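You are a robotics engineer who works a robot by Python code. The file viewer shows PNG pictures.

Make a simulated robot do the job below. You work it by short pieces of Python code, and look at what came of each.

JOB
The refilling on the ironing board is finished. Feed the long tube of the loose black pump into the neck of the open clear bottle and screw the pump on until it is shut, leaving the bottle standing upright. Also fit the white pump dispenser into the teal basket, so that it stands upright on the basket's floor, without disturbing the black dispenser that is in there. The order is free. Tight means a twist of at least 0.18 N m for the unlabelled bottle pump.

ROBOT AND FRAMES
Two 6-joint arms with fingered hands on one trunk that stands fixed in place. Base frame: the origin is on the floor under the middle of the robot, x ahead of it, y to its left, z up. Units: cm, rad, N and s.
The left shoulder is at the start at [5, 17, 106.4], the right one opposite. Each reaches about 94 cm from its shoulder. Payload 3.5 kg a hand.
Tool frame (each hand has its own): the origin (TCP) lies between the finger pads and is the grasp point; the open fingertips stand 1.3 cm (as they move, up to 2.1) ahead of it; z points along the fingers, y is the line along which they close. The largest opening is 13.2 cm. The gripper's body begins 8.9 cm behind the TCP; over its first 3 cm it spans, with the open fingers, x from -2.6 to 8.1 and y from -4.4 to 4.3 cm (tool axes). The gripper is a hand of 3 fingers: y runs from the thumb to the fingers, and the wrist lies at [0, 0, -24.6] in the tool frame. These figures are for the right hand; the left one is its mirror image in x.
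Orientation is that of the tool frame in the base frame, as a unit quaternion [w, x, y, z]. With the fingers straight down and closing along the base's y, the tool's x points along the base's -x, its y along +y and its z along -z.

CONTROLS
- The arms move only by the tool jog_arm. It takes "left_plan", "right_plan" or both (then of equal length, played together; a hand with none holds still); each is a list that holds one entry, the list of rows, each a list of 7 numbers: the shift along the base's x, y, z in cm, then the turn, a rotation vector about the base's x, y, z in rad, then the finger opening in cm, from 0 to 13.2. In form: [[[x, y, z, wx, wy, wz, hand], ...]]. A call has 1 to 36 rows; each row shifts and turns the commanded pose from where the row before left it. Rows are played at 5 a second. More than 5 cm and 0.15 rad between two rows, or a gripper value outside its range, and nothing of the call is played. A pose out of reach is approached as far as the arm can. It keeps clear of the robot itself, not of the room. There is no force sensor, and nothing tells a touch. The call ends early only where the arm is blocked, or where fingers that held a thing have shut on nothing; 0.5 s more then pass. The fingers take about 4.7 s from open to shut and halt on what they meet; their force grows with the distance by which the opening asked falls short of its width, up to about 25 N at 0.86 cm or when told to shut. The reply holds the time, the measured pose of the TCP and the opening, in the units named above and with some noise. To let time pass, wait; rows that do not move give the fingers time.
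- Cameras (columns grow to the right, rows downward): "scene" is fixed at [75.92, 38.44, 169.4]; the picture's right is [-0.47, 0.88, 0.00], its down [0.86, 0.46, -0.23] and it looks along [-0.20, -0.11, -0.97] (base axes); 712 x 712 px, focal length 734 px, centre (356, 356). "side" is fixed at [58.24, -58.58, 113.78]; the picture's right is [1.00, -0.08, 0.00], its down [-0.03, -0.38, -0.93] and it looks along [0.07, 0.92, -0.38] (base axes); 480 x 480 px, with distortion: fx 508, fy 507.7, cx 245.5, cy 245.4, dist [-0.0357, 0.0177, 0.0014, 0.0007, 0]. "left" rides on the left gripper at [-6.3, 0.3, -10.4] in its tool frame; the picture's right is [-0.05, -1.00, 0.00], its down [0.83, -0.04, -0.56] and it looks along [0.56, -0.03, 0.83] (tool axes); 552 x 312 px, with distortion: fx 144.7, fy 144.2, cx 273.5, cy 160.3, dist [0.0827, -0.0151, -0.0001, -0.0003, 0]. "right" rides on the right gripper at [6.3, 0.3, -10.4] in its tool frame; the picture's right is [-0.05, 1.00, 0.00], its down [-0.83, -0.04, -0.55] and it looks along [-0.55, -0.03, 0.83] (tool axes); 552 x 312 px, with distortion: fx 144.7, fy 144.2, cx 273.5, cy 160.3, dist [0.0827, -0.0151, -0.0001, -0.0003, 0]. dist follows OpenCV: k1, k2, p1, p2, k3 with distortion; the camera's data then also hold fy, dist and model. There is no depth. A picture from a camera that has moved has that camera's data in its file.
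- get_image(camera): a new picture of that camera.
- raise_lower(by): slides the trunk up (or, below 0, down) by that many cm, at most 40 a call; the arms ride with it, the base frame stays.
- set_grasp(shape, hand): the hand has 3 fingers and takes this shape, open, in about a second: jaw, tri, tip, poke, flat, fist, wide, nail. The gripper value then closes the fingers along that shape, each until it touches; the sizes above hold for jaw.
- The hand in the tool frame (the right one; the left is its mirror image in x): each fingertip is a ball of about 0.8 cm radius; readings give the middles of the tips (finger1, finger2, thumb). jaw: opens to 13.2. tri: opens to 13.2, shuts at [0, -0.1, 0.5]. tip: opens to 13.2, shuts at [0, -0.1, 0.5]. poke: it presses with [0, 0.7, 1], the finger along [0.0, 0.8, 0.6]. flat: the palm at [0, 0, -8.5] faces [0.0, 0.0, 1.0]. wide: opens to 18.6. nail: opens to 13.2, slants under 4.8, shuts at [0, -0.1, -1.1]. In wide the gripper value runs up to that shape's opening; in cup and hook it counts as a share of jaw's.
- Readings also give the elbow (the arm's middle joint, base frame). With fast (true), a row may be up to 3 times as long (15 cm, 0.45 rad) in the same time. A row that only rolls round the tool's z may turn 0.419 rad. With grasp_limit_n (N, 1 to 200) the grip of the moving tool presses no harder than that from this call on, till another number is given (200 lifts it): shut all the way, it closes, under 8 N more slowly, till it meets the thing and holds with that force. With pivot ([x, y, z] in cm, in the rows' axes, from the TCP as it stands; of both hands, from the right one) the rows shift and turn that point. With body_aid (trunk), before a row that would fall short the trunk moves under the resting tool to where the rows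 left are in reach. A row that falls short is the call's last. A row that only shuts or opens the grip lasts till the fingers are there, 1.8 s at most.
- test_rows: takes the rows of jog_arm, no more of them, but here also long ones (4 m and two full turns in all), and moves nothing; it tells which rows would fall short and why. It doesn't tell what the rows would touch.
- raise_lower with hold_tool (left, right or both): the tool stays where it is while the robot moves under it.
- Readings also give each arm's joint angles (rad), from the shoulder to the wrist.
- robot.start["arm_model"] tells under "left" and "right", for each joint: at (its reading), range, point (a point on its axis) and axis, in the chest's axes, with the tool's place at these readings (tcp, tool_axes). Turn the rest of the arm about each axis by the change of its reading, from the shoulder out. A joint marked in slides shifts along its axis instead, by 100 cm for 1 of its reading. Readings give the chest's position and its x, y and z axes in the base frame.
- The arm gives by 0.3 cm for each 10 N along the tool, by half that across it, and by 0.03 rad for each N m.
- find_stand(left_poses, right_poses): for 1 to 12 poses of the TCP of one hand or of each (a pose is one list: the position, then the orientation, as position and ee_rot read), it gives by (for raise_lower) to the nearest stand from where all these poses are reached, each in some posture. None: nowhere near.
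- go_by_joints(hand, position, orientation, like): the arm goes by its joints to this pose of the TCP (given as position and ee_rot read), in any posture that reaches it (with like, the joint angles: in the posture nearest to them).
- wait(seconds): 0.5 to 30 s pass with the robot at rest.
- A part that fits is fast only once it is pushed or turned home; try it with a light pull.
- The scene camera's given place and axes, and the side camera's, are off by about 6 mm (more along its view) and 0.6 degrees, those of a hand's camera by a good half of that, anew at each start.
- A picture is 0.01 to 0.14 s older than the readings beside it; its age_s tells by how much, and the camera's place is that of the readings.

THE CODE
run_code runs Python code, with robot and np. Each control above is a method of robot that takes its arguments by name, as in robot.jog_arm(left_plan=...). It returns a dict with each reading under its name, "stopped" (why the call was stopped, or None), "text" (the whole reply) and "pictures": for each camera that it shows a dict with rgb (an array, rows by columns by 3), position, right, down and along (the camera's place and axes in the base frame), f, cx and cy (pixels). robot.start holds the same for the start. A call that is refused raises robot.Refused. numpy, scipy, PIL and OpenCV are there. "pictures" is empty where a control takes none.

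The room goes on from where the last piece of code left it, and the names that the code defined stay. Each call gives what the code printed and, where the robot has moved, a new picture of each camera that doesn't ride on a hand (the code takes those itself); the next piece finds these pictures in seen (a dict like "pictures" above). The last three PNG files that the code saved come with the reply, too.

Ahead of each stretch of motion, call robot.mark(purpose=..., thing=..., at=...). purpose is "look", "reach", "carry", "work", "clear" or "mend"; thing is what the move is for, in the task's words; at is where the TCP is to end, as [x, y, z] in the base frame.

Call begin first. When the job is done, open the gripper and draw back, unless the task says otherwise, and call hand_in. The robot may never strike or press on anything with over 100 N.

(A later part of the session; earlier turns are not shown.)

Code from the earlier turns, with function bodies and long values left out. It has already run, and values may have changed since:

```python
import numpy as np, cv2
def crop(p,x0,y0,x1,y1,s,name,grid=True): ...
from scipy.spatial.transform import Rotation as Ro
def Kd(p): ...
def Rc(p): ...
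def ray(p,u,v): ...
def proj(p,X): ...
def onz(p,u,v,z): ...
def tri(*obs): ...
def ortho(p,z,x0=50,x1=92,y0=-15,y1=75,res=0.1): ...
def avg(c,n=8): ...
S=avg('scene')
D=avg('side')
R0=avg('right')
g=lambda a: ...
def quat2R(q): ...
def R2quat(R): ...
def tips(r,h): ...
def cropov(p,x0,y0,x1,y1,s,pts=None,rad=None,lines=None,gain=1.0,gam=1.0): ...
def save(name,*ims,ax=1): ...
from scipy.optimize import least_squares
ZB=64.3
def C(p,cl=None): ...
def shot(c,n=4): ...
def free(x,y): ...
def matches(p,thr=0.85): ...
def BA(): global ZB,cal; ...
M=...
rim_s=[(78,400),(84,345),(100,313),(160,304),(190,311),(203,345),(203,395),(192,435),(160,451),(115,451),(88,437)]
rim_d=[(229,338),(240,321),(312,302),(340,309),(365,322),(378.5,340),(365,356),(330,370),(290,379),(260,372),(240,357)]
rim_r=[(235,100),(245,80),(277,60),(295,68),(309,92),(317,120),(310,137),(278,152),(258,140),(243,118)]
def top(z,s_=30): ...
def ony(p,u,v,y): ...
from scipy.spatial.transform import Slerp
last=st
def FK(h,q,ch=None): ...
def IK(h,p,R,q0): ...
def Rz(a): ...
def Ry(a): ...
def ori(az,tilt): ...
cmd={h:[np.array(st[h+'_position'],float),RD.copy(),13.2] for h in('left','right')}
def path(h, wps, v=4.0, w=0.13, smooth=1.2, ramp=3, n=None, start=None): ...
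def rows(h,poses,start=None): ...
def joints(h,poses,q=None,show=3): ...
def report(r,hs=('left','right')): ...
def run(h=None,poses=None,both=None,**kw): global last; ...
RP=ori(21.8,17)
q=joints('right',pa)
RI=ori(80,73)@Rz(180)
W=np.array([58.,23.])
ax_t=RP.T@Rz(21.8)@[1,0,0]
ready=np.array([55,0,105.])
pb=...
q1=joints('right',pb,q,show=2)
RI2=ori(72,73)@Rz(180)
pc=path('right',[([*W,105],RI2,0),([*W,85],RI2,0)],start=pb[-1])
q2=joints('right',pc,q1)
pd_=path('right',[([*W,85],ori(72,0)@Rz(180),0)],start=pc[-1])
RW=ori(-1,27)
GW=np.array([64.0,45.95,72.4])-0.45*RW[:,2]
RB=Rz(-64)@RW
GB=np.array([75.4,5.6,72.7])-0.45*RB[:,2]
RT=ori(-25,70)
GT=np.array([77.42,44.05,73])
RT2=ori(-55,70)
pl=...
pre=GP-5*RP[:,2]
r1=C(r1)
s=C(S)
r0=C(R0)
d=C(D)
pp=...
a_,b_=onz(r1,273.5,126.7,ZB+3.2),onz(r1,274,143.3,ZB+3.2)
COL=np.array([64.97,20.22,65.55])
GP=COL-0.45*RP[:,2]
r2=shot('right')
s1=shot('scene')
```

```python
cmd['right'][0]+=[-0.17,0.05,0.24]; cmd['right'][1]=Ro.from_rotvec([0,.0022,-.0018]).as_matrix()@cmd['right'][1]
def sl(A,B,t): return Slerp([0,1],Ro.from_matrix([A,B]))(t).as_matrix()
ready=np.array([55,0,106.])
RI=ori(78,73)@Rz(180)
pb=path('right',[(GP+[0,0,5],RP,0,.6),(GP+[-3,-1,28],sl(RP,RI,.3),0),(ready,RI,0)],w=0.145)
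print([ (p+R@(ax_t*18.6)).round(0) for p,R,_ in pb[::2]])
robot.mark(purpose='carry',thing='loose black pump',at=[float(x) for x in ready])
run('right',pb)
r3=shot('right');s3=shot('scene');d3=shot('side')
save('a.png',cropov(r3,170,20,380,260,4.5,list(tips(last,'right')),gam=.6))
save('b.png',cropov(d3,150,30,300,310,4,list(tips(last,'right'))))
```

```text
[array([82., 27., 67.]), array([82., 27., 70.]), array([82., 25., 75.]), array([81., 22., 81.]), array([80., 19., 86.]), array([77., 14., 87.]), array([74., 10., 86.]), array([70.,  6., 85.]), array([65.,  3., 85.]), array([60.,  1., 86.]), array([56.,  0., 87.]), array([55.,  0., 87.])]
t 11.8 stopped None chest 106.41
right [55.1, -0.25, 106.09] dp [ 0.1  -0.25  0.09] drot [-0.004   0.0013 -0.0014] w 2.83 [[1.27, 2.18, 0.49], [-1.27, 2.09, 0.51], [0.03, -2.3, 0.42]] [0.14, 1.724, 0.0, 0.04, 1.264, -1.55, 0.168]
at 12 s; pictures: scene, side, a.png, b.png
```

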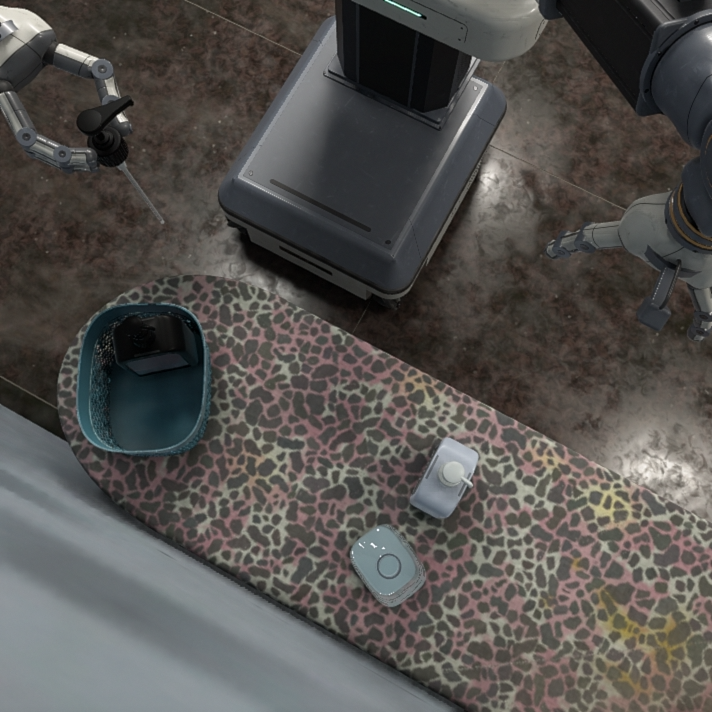

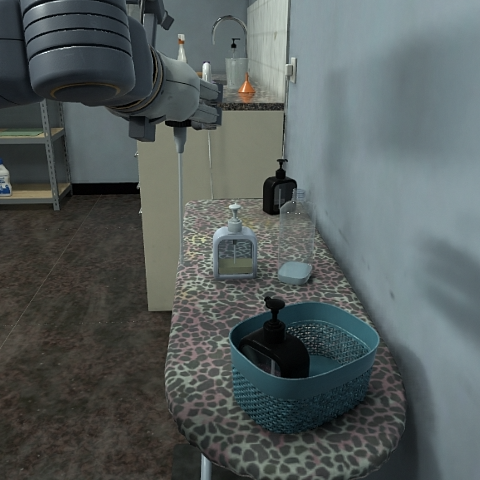

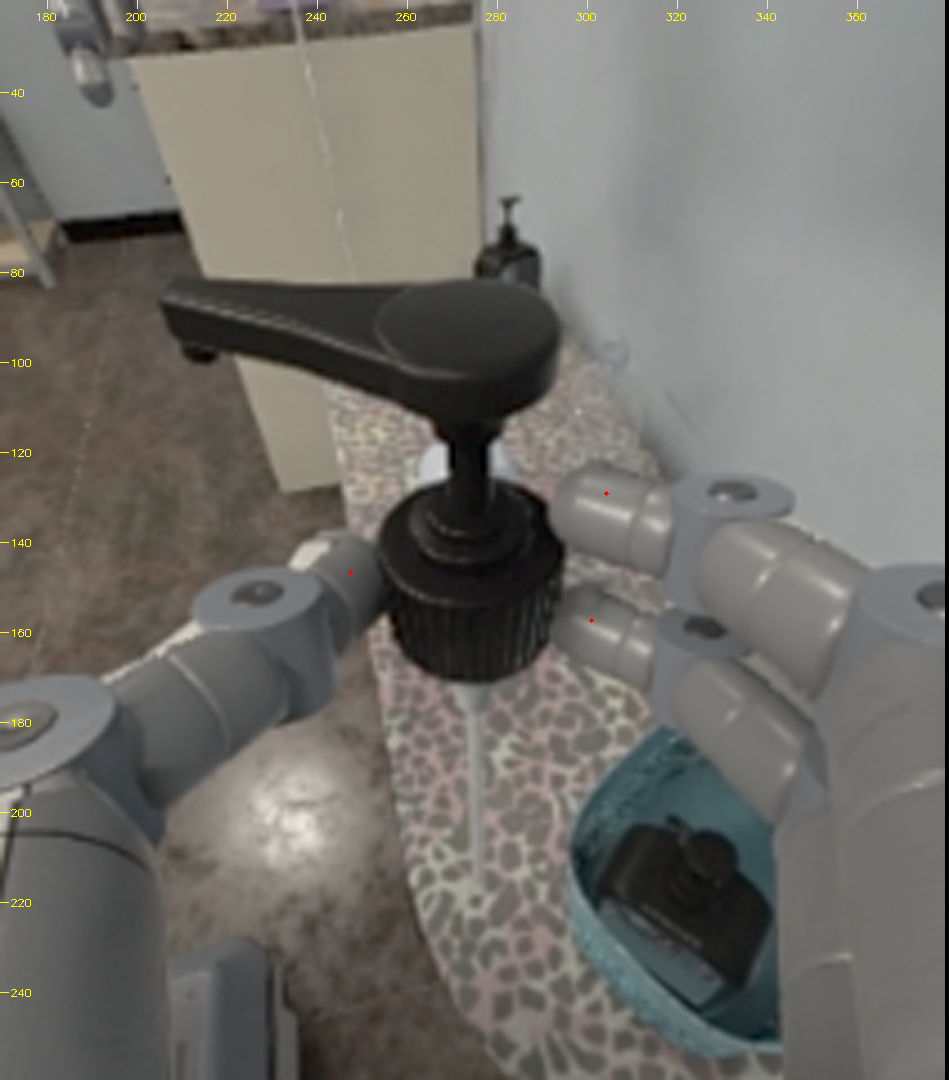

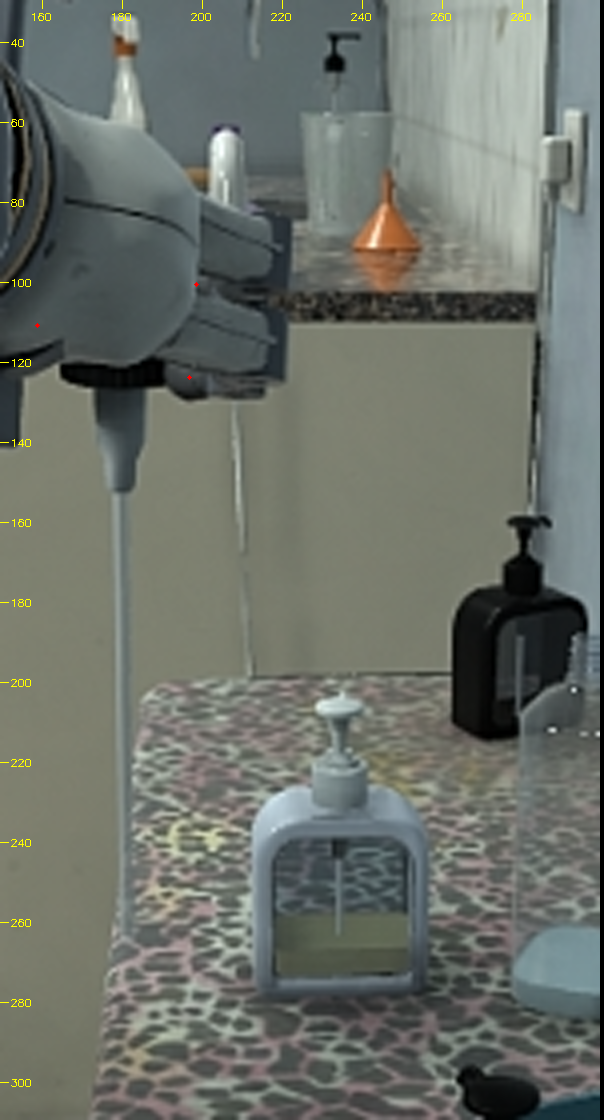

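```python
print('neck',tri((s,388.3,565.3),(d,298.5,190.2)))
print('white head',tri((s,453,471),(d,234,205.5)))
def sdrr(P2,c,yaw,hx,hy,r):
    q=np.abs((np.atleast_2d(P2)[:,:2]-c)@Rz(yaw)[:2,:2])-[hx-r,hy-r]
    return np.linalg.norm(np.maximum(q,0),axis=1)+np.minimum(q.max(1),0)-r
def fr(v):
    X=np.array([onz(p,*uv,v[6]) for p,L in ((s,rim_s),(d,rim_d),(r0,rim_r)) for uv in L]);return sdrr(X,v[:2],*v[2:6])
o=least_squares(fr,[71.5,4,25,10.5,8.5,5,74]);bk=o.x;print(bk,o.fun.std())
fl=np.array([onz(s,*uv,ZB+.3) for uv in [(111,370),(110,395),(111,420),(116,440)]]+[onz(r0,*uv,ZB+.3) for uv in [(256,114),(262,125),(270,133),(278,135),(290,131),(300,124),(303,112),(299,95)]])
print('floor inset',sdrr(fl,bk[:2],*bk[2:6]))
bc=np.array([onz(r0,*uv,73) for uv in [(246,100),(275,66),(289.5,86),(262,116)]]);print(bc,bc.mean(0),[onz(s,*uv,ZB+.3) for uv in [(137,378.5),(197,364)]])
BC=np.array([66.9,1.8]);BY=-48
def hand(op):
    yt=op/2+.8;J=np.array([[3.5,-9.6],[5.0+(op-3)*.125,-4.9],[yt+1.2-(op-3)*.09,-1.6],[yt,.5]]);rr=[1.1,1.1,1.0,.8];o=[]
    for x,sg in((1.2,1),(-1.2,1),(0,-1)):
        for i in range(3):
            for t in np.linspace(0,1,5): p=J[i]*(1-t)+J[i+1]*t;o.append([x,sg*p[0],p[1],rr[i]*(1-t)+rr[i+1]*t])
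    return np.array(o)
def clear(v,zt=72.7,op=6.2):
    x,y,yaw=v;R=ori(yaw,27);H=hand(op);X=(H[:,:3]-[0,0,.45])@R.T+[x,y,zt+.3]
    cs=np.array([[a*4.75,b*2.55] for a in np.linspace(-1,1,7) for b in(-1,1)])@Rz(yaw)[:2,:2].T+[x,y]
    c1=(-sdrr(cs,bk[:2],*bk[2:6])-1.3).min();c2=sdrr(cs,BC,BY,4.8,2.55,.3).min()
    c3=(np.hypot(np.maximum(-sdrr(X,bk[:2],*bk[2:6])-.2,0),np.maximum(X[:,2]-bk[6],0))-H[:,3]).min()
    c4=(np.hypot(np.maximum(sdrr(X,BC,BY,4.8,2.55,.3),0),np.maximum(X[:,2]-75.2,0))-H[:,3]).min()
    c5=(np.hypot(np.maximum(np.linalg.norm(X[:,:2]-BC,axis=1)-1.6,0),np.maximum(X[:,2]-81,0))-H[:,3]).min()
    return np.array([c1,c2,c3,c4,c5])
for yaw in(-40,-50,-55,-60,-65,-70):
    b=max(((clear((x,y,yaw)).min(),x,y) for x in np.arange(73,77,.1) for y in np.arange(4,8,.1)));print(yaw,np.array(b),clear((b[1],b[2],yaw)))
def box(c,yaw,hx,hy,z): return np.c_[np.array([[1,1],[1,-1],[-1,-1],[-1,1],[1,1]])*[hx,hy]@Rz(yaw)[:2,:2].T+c,np.full(5,z)]
WC=np.array([63.95,45.9])
save('a.png',cropov(s3,50,280,230,470,5,[[*BC,80.7]],lines=[box(BC,BY,4.8,2.55,z) for z in(64.3,73)],gam=.55),cropov(s3,395,420,495,530,7,[[*WC,80.4]],lines=[box(WC,-1,4.8,2.55,z) for z in(64,73)]))
```

```text
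neck (array([77.34, 43.94, 84.17]), [0.01, 0.01])
white head (array([63.87, 45.91, 80.37]), [0.04, 0.04])
[71.59  3.98 28.36 10.21  8.25  5.91 73.77] 0.17611578547211384
floor inset [-0.66 -0.82 -1.25 -1.02 -1.37 -1.   -1.21 -1.14 -0.84 -1.15 -2.03 -1.43]
[[68.1  -3.41 73.  ]
 [61.87  3.76 73.  ]
 [65.67  6.87 73.  ]
 [72.    0.02 73.  ]] [66.91  1.81 73.  ] [array([71.92,  0.02, 64.31]), array([65.82,  6.67, 64.31])]
-40 [ 0.57 74.9   6.7 ] [0.57 3.49 0.58 0.6  0.84]
-50 [ 0.56 74.9   6.4 ] [0.98 3.85 0.56 0.58 1.07]
-55 [ 0.57 74.6   6.5 ] [0.82 3.4  0.58 0.57 1.36]
-60 [ 0.6 74.4  6.5] [0.8  2.9  0.61 0.6  1.59]
-65 [ 0.67 74.1   6.6 ] [0.7  2.24 0.68 0.67 1.76]
-70 [ 0.71 74.    6.5 ] [0.8  1.74 0.71 0.76 1.93]
at 12 s; pictures: a.png
```

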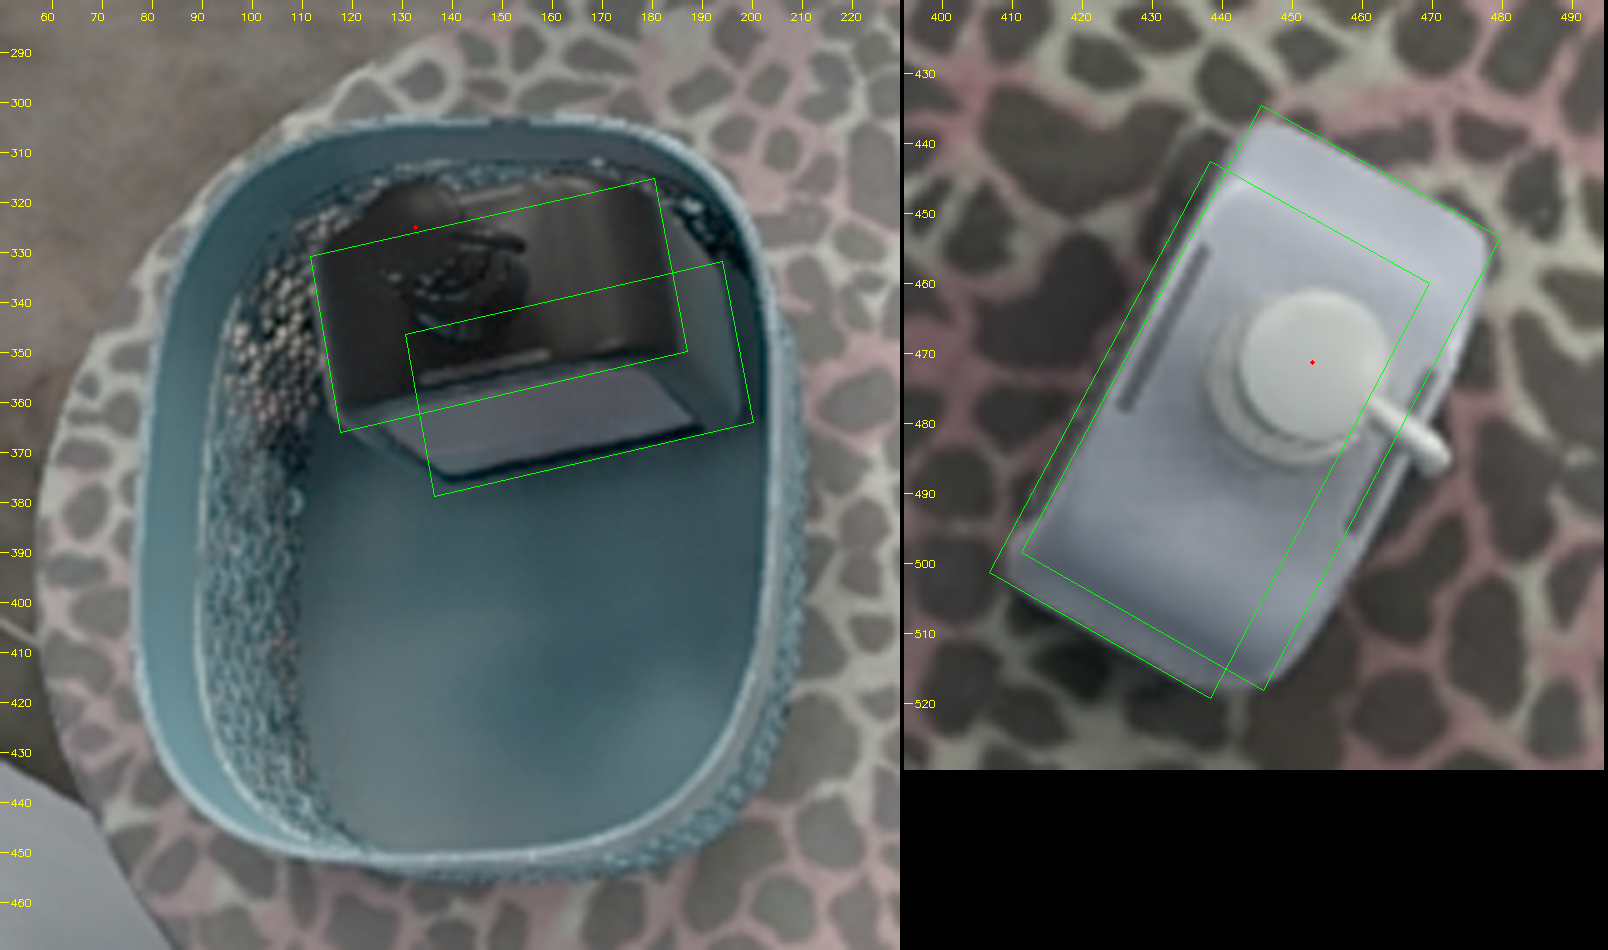

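```python
WC=np.array([63.89,45.9]); RW=ori(-1,15)
print([ony(d,*uv,45.9) for uv in [(228,221),(241.5,221),(228,229.5),(241.5,229.5)]],ony(d,234,234,43.4))
GW=np.array([*WC,76.05])-0.45*RW[:,2]
robot.mark(purpose='reach',thing='white pump dispenser',at=[float(x) for x in GW])
run('left',path('left',[(GW+[-8,0.3,14],RW,7.5),(GW+[-3.6,0,6.5],RW,7.5,.8)]))
l1=shot('left');s1=shot('scene');d1=shot('side')
m=matches(l1,0.8);print(len(m[1]))
T=list(tips(last,'left'))
save('a.png',cropov(l1,170,20,380,260,4.5,[[*WC,80.4],[*WC,76.85]]+T,lines=[box(WC,-1,4.8,2.55,z) for z in(64,73)]))
save('b.png',cropov(d1,170,130,290,290,6,T,.8),cropov(s1,370,370,530,530,5,T,.8))
```

```text
[array([62.53, 45.9 , 76.87]), array([65.47, 45.9 , 76.82]), array([62.52, 45.9 , 74.9 ]), array([65.48, 45.9 , 74.85])] [63.7  43.4  74.77]
t 15.1 stopped None chest 106.41
left [60.31, 45.8, 82.92] dp [ 0.14 -0.1  -0.06] drot [-0.0021 -0.001   0.003 ] w 7.53 [[-1.24, 4.58, 0.49], [1.19, 4.39, 0.54], [-0.03, -4.68, 0.45]] [0.536, 1.58, 0.0, 0.147, 0.141, -1.354, 1.005]
89
at 15 s; pictures: scene, side, a.png, b.png
```

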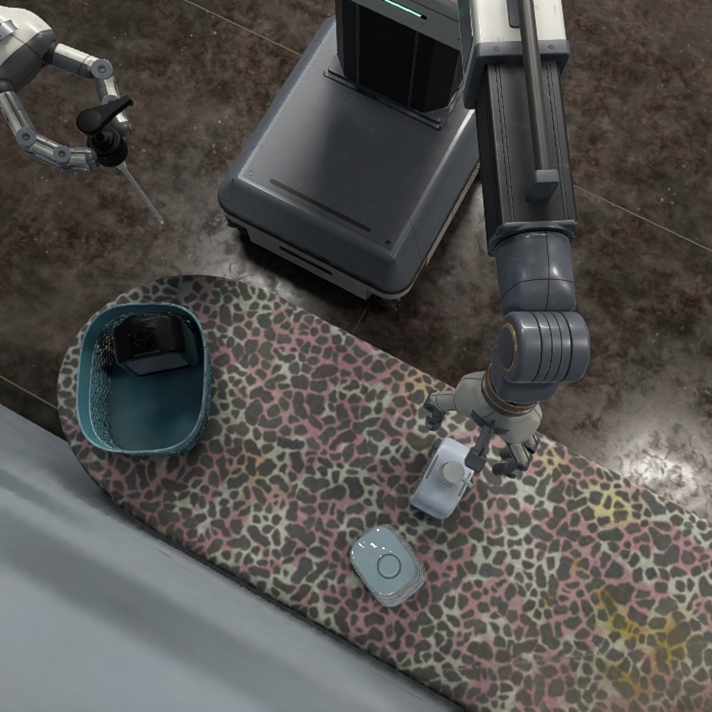

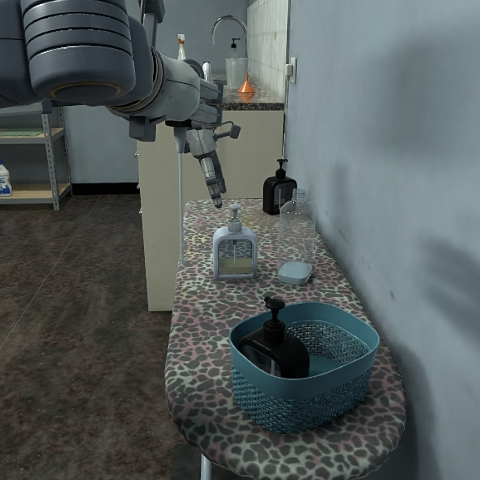

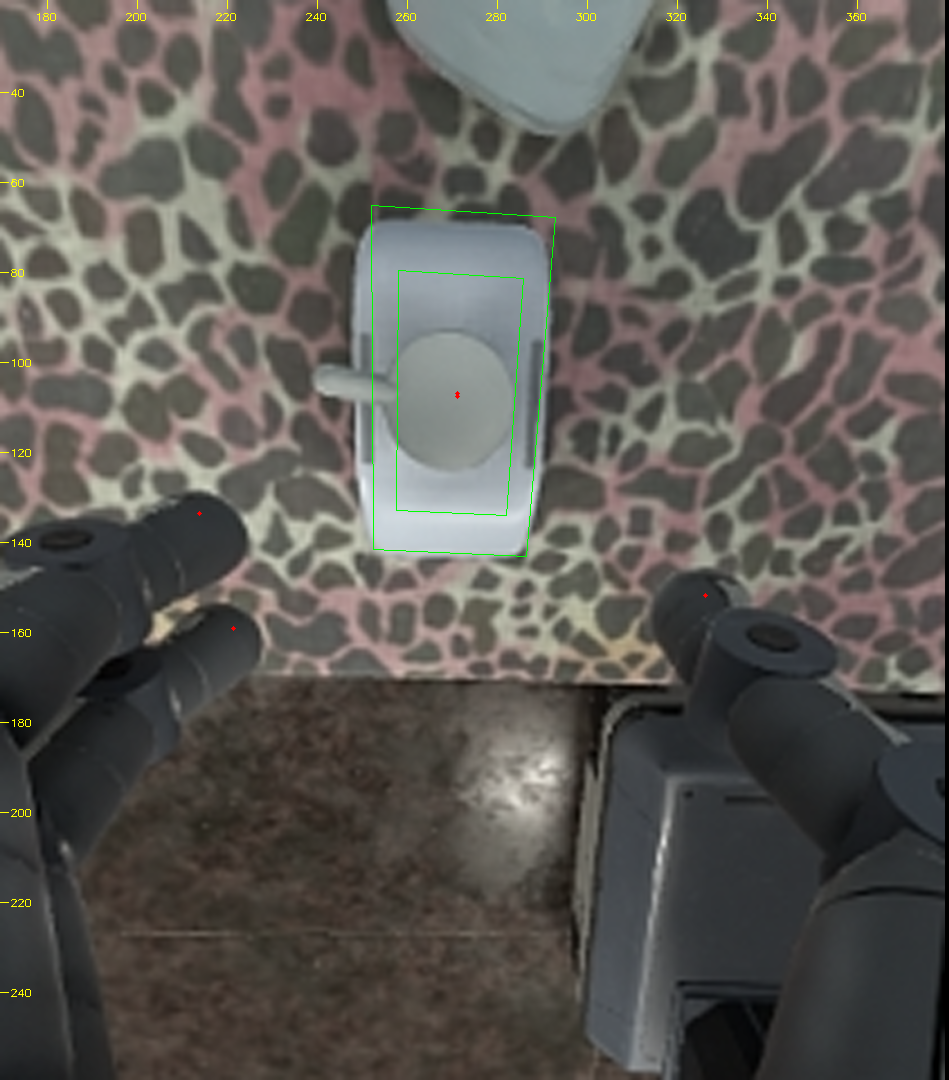

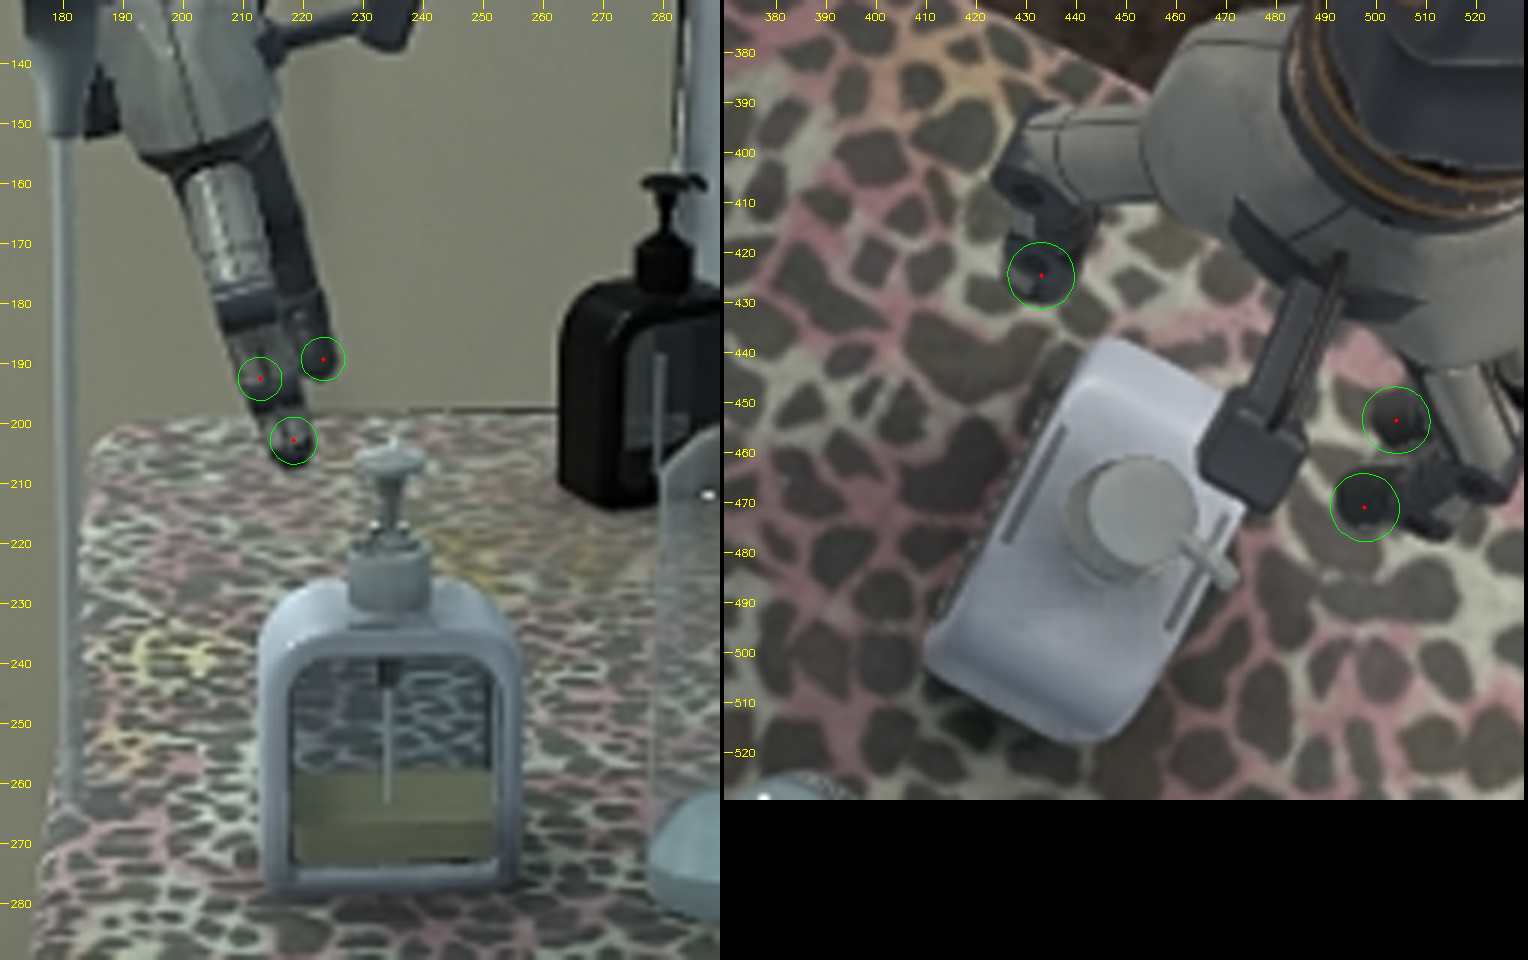

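```python
M.append(m)
GW=np.array([63.82,46.03,76.15])-0.45*RW[:,2]
robot.mark(purpose='reach',thing='white pump dispenser',at=[float(x) for x in GW])
run('left',path('left',[(GW+[-1.5,0,2.7],RW,7.0),(GW,RW,5.0)],v=2,ramp=2)+[(GW,RW,5.0),(GW,RW,0)],grasp_limit_n=18)
l2=shot('left');s1=shot('scene');d1=shot('side')
T=list(tips(last,'left'))
save('a.png',cropov(l2,170,20,380,260,4.5,T))
save('b.png',cropov(d1,170,130,290,290,6,T,.8,lines=[box(WC,-1,4.8,2.55,z) for z in(64,73)]),cropov(s1,370,370,530,530,5,T,.8,lines=[box(WC,-1,4.8,2.55,z) for z in(64,73)]))
def clear(v,zt=76.1,op=6):
    x,y,yaw=v;R=ori(yaw,15);H=hand(op);X=(H[:,:3]-[0,0,.45])@R.T+[x,y,zt+.3]
    cs=np.array([[a*4.75,b*2.55] for a in np.linspace(-1,1,7) for b in(-1,1)])@Rz(yaw)[:2,:2].T+[x,y]
    c1=(-sdrr(cs,bk[:2],*bk[2:6])-1.3).min();c2=sdrr(cs,BC,BY,4.8,2.55,.3).min()
    c3=(np.hypot(np.maximum(-sdrr(X,bk[:2],*bk[2:6])-.2,0),np.maximum(X[:,2]-bk[6],0))-H[:,3]).min()
    c4=(np.hypot(np.maximum(sdrr(X,BC,BY,4.8,2.55,.3),0),np.maximum(X[:,2]-75.2,0))-H[:,3]).min()
    c5=(np.hypot(np.maximum(np.linalg.norm(X[:,:2]-BC,axis=1)-1.6,0),np.maximum(X[:,2]-81,0))-H[:,3]).min()
    return np.array([c1,c2,c3,c4,c5])
for yaw in(-30,-40,-50,-55,-60,-65):
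    b=max(((clear((x,y,yaw)).min(),x,y) for x in np.arange(73,77,.1) for y in np.arange(4,8,.1)));print(yaw,np.array(b),clear((b[1],b[2],yaw)))
```

```text
t 18.5 stopped None chest 106.41
left [63.54, 45.93, 76.68] dp [-0.16 -0.1   0.1 ] drot [-0.0002 -0.0011  0.0033] w 2.22 [[-1.2, 2.07, 0.55], [1.2, 1.68, 0.47], [0.08, -1.97, 0.35]] [0.508, 1.473, 0.0, 0.178, 0.14, -1.246, 1.019]
-30 [ 1.08 74.5   5.  ] [1.08 1.35 3.45 1.2  1.16]
-40 [ 0.9 74.7  6.3] [0.9  3.07 2.83 1.94 0.9 ]
-50 [ 1.07 75.    6.3 ] [1.07 3.87 2.51 2.11 1.12]
-55 [ 1.16 75.1   6.1 ] [1.16 3.55 2.41 2.09 1.19]
-60 [ 1.24 75.1   5.9 ] [1.28 3.17 2.39 2.01 1.24]
-65 [ 1.33 75.    5.8 ] [1.33 2.79 2.42 1.96 1.35]
at 18 s; pictures: scene, side, a.png, b.png
```

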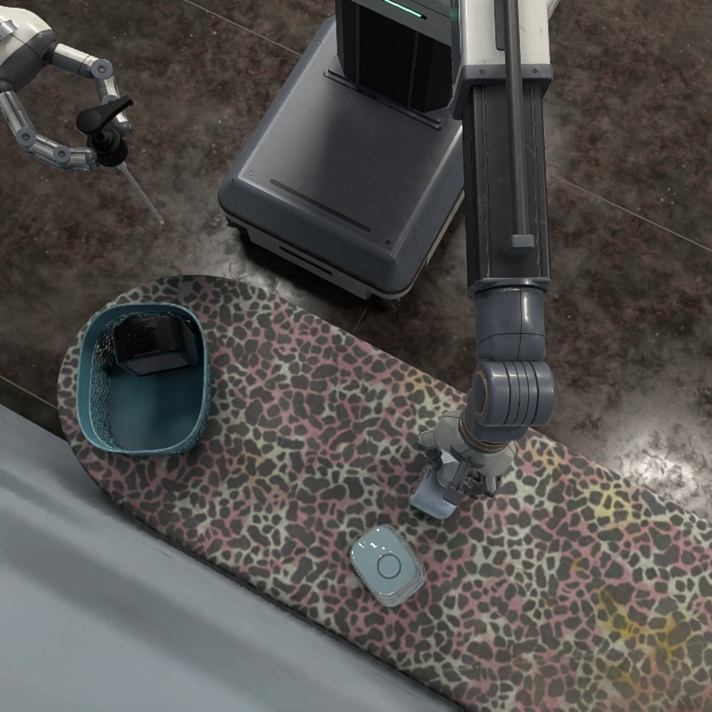

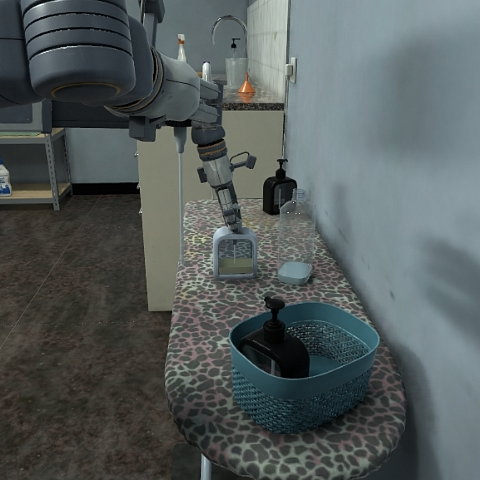

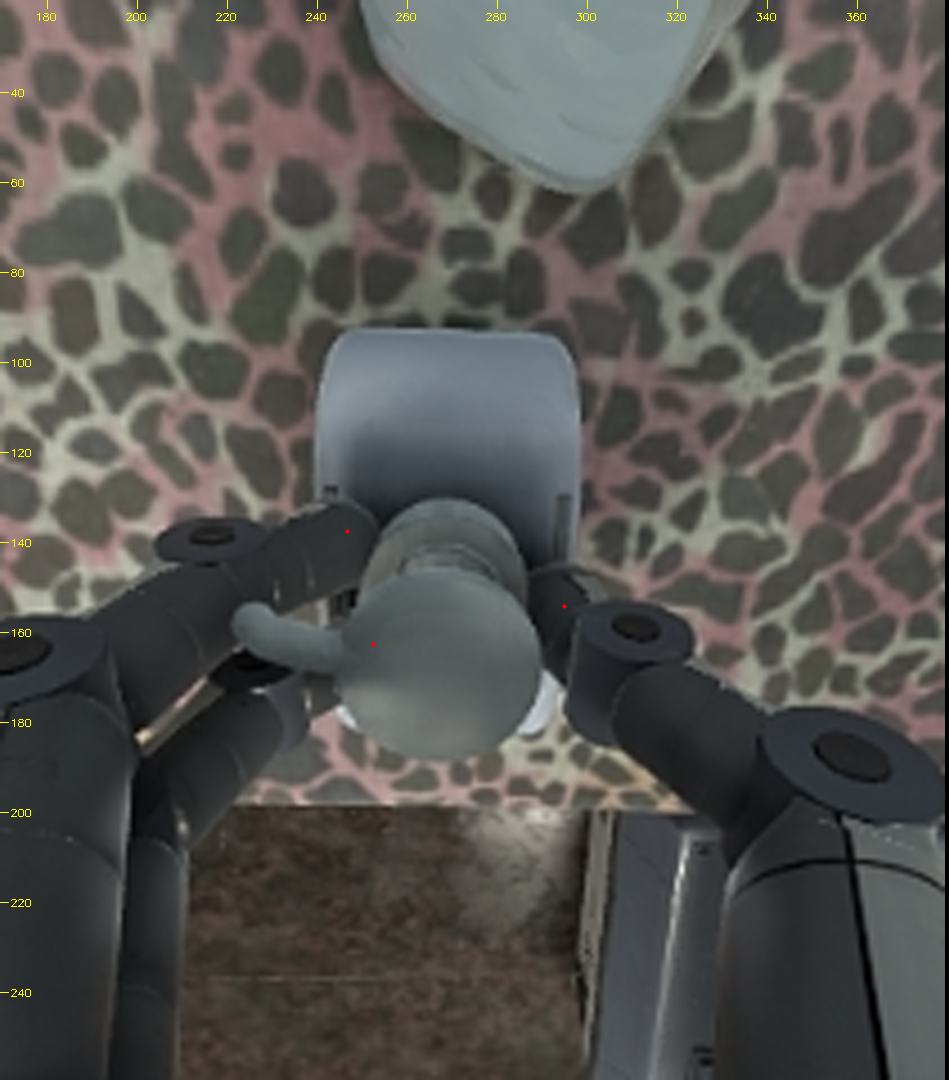

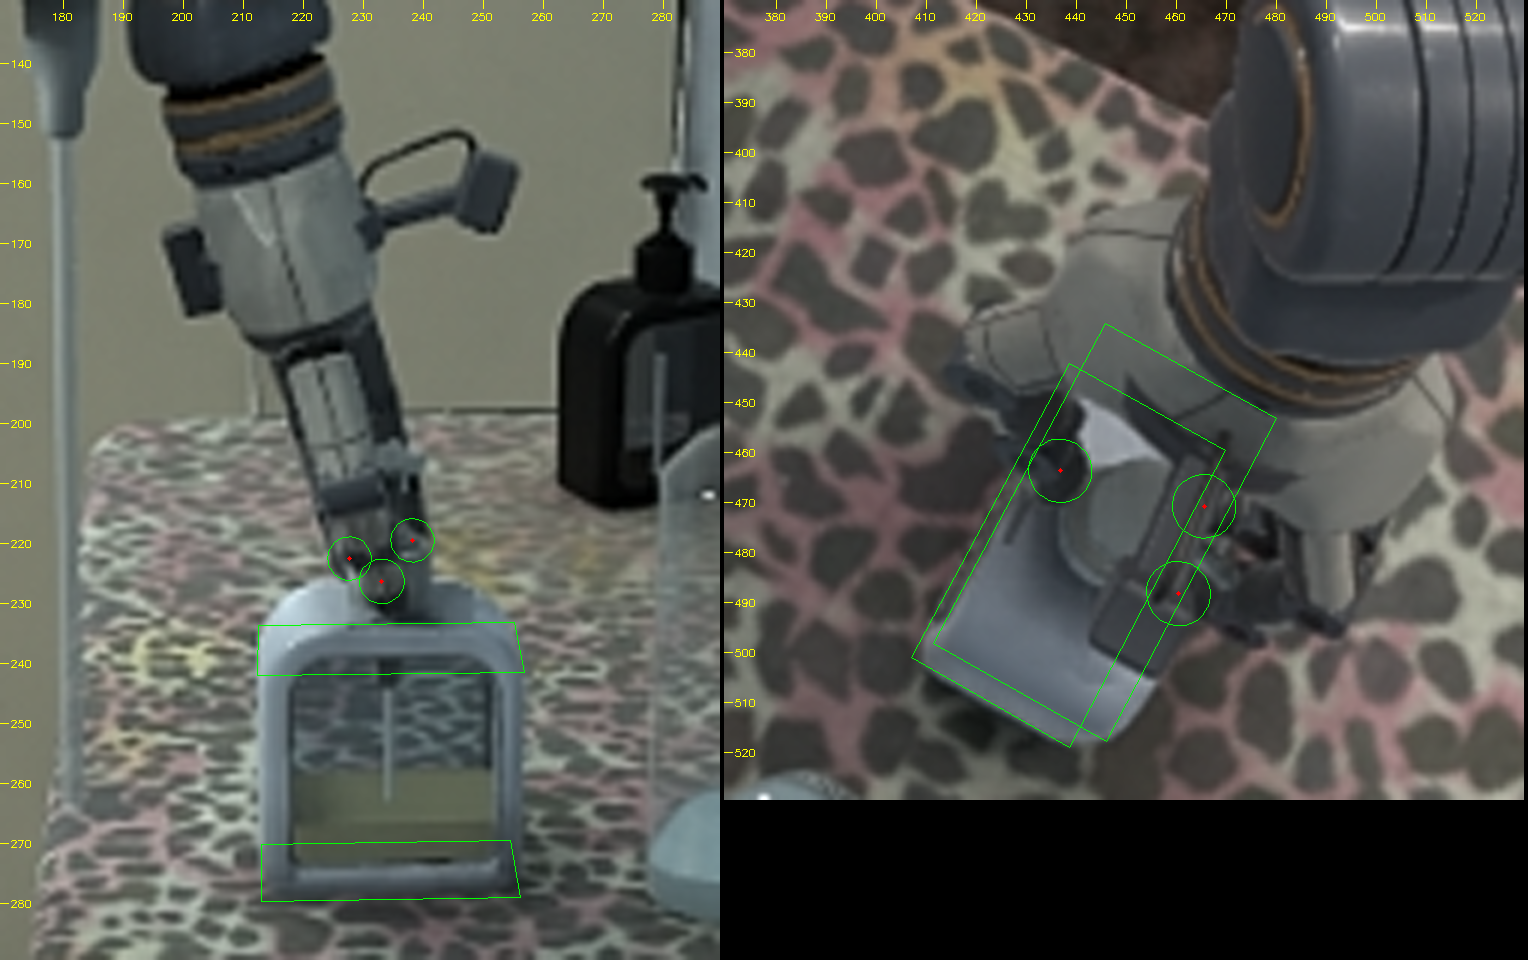

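```python
YB=-61; RB=ori(YB,15); WB=np.array([75.05,5.8])
offW=RW.T@(np.array([WC[0]+.1,WC[1]+.1,ZB])-GW)   # dispenser bottom centre in tool frame
GB=np.array([*WB,ZB])-RB@offW
robot.mark(purpose='carry',thing='white pump dispenser',at=[float(x) for x in GB+[0,0,.3]])
run('left',path('left',[(GW+[0,0,5],RW,0,.5),([66,31,GW[2]+13],sl(RW,RB,.33),0),(GB+[0,0,13],RB,0,.9)],v=3.6,ramp=4))
l3=shot('left');s1=shot('scene');d1=shot('side')
Ls=[box(WB,YB,4.8,2.55,z) for z in(77,86)]
save('a.png',cropov(l3,170,20,380,260,4.5,lines=Ls))
save('b.png',cropov(d1,220,150,400,400,4,lines=Ls),cropov(s1,50,290,230,490,5,lines=Ls))
```

```text
t 23.0 stopped None chest 106.28
left [74.88, 5.91, 89.74] dp [-0.05 -0.15  0.16] drot [ 0.001   0.0004 -0.0016] w 2.22 [[-1.25, 2.0, 0.48], [1.2, 1.68, 0.47], [0.03, -1.92, 0.42]] [-0.082, 1.681, 0.0, 0.253, 0.216, -1.534, 0.593]
at 23 s; pictures: scene, side, a.png, b.png
```

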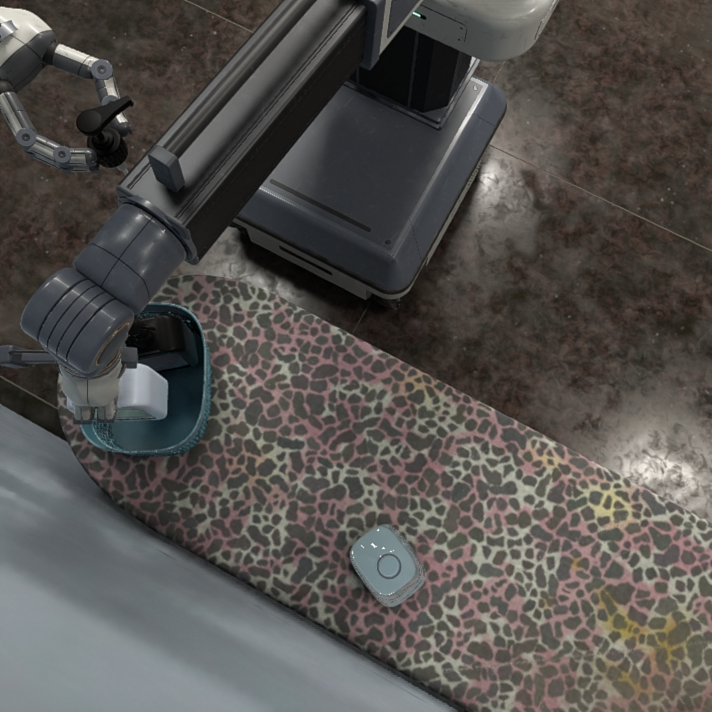

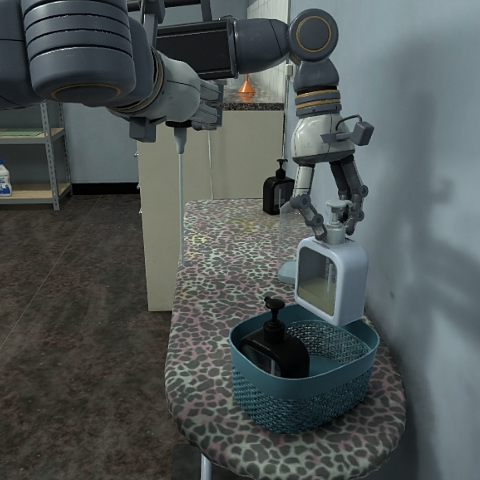

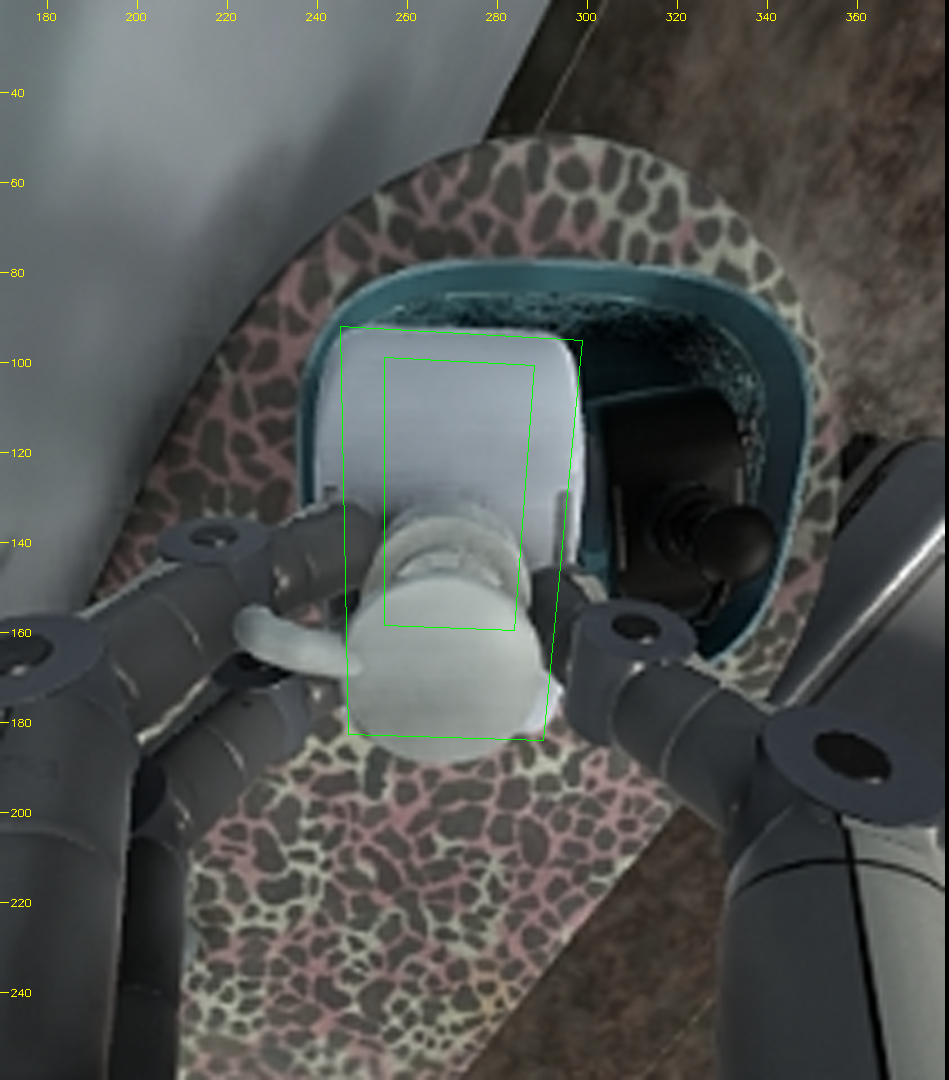

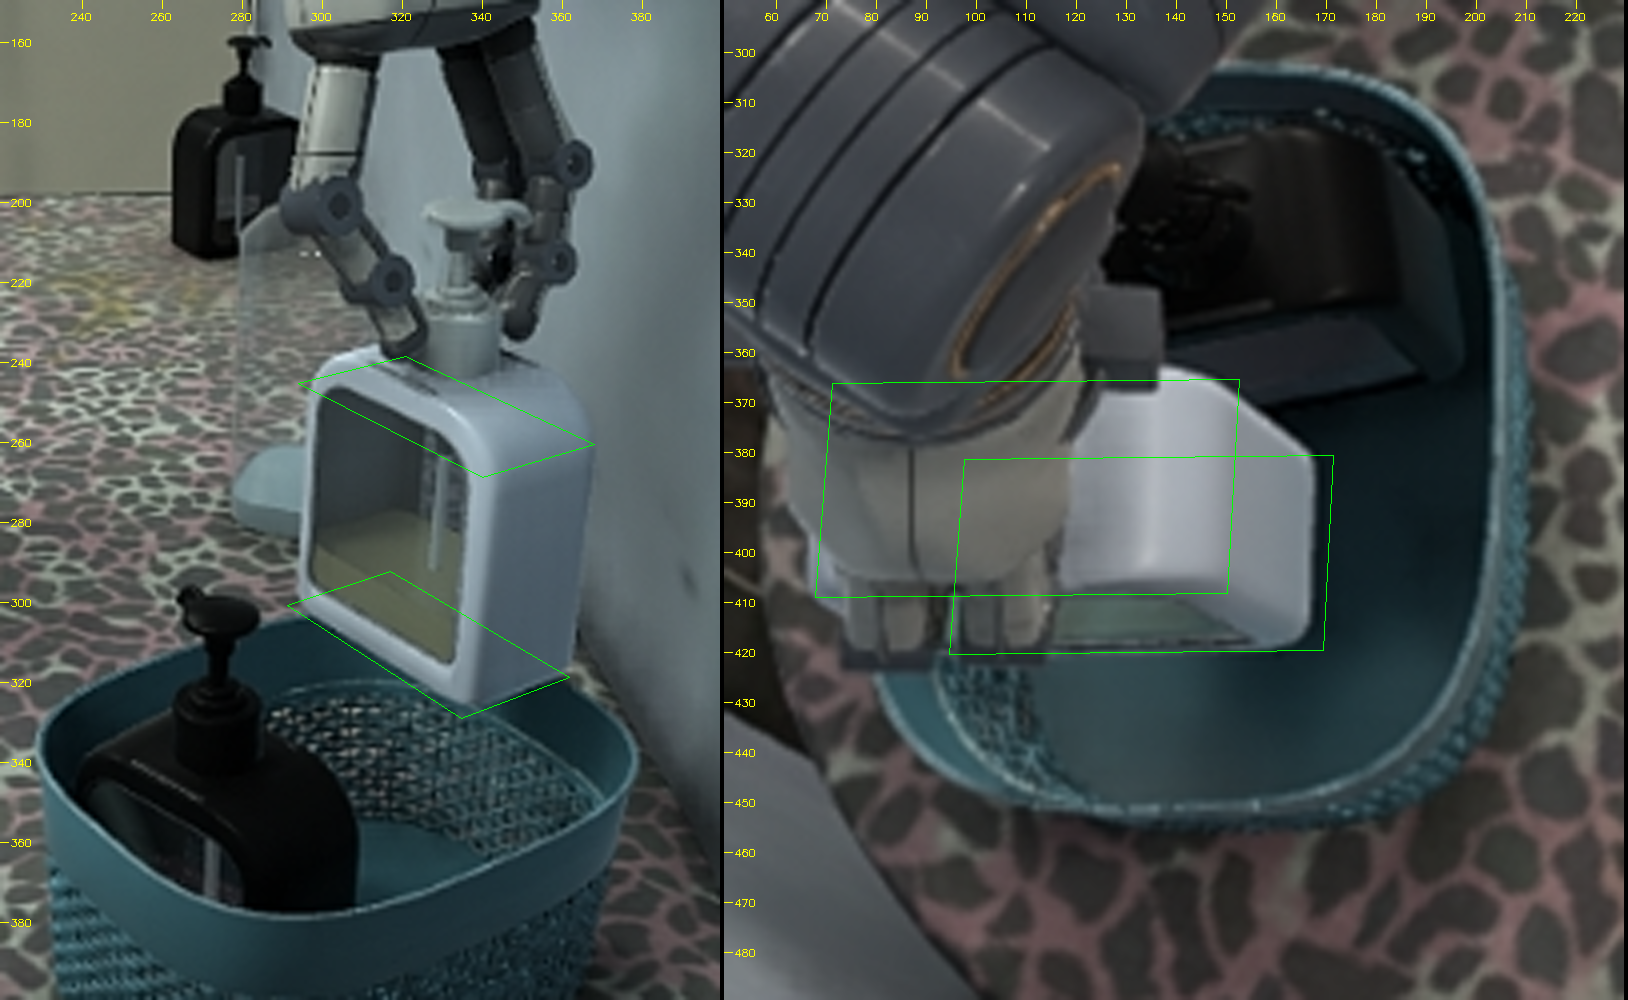

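```python
GB2=GB+[-0.1,0.15,0.2]
robot.mark(purpose='carry',thing='white pump dispenser',at=[float(x) for x in GB2])
run('left',path('left',[(GB2+[0,0,1.5],RB,0),(GB2,RB,0,.3)],v=2.2,ramp=2))
l4=shot('left');s1=shot('scene');d1=shot('side')
Ls=[box(WB,YB,4.8,2.55,z) for z in(64.2,73.2)]
save('a.png',cropov(l3,200,70,350,220,5),cropov(l4,200,70,350,220,5))
save('b.png',cropov(d1,220,200,400,440,4,lines=Ls),cropov(s1,50,290,230,490,5,lines=Ls))
```

```text
t 25.3 stopped None chest 106.28
left [74.88, 6.04, 76.96] dp [ 0.05 -0.17  0.18] drot [ 0.001   0.0004 -0.0016] w 2.22 [[-1.25, 2.0, 0.48], [1.2, 1.68, 0.47], [0.01, -2.07, 0.38]] [-0.08, 1.489, 0.0, 0.251, 0.223, -1.347, 0.552]
at 25 s; pictures: scene, side, a.png, b.png
```

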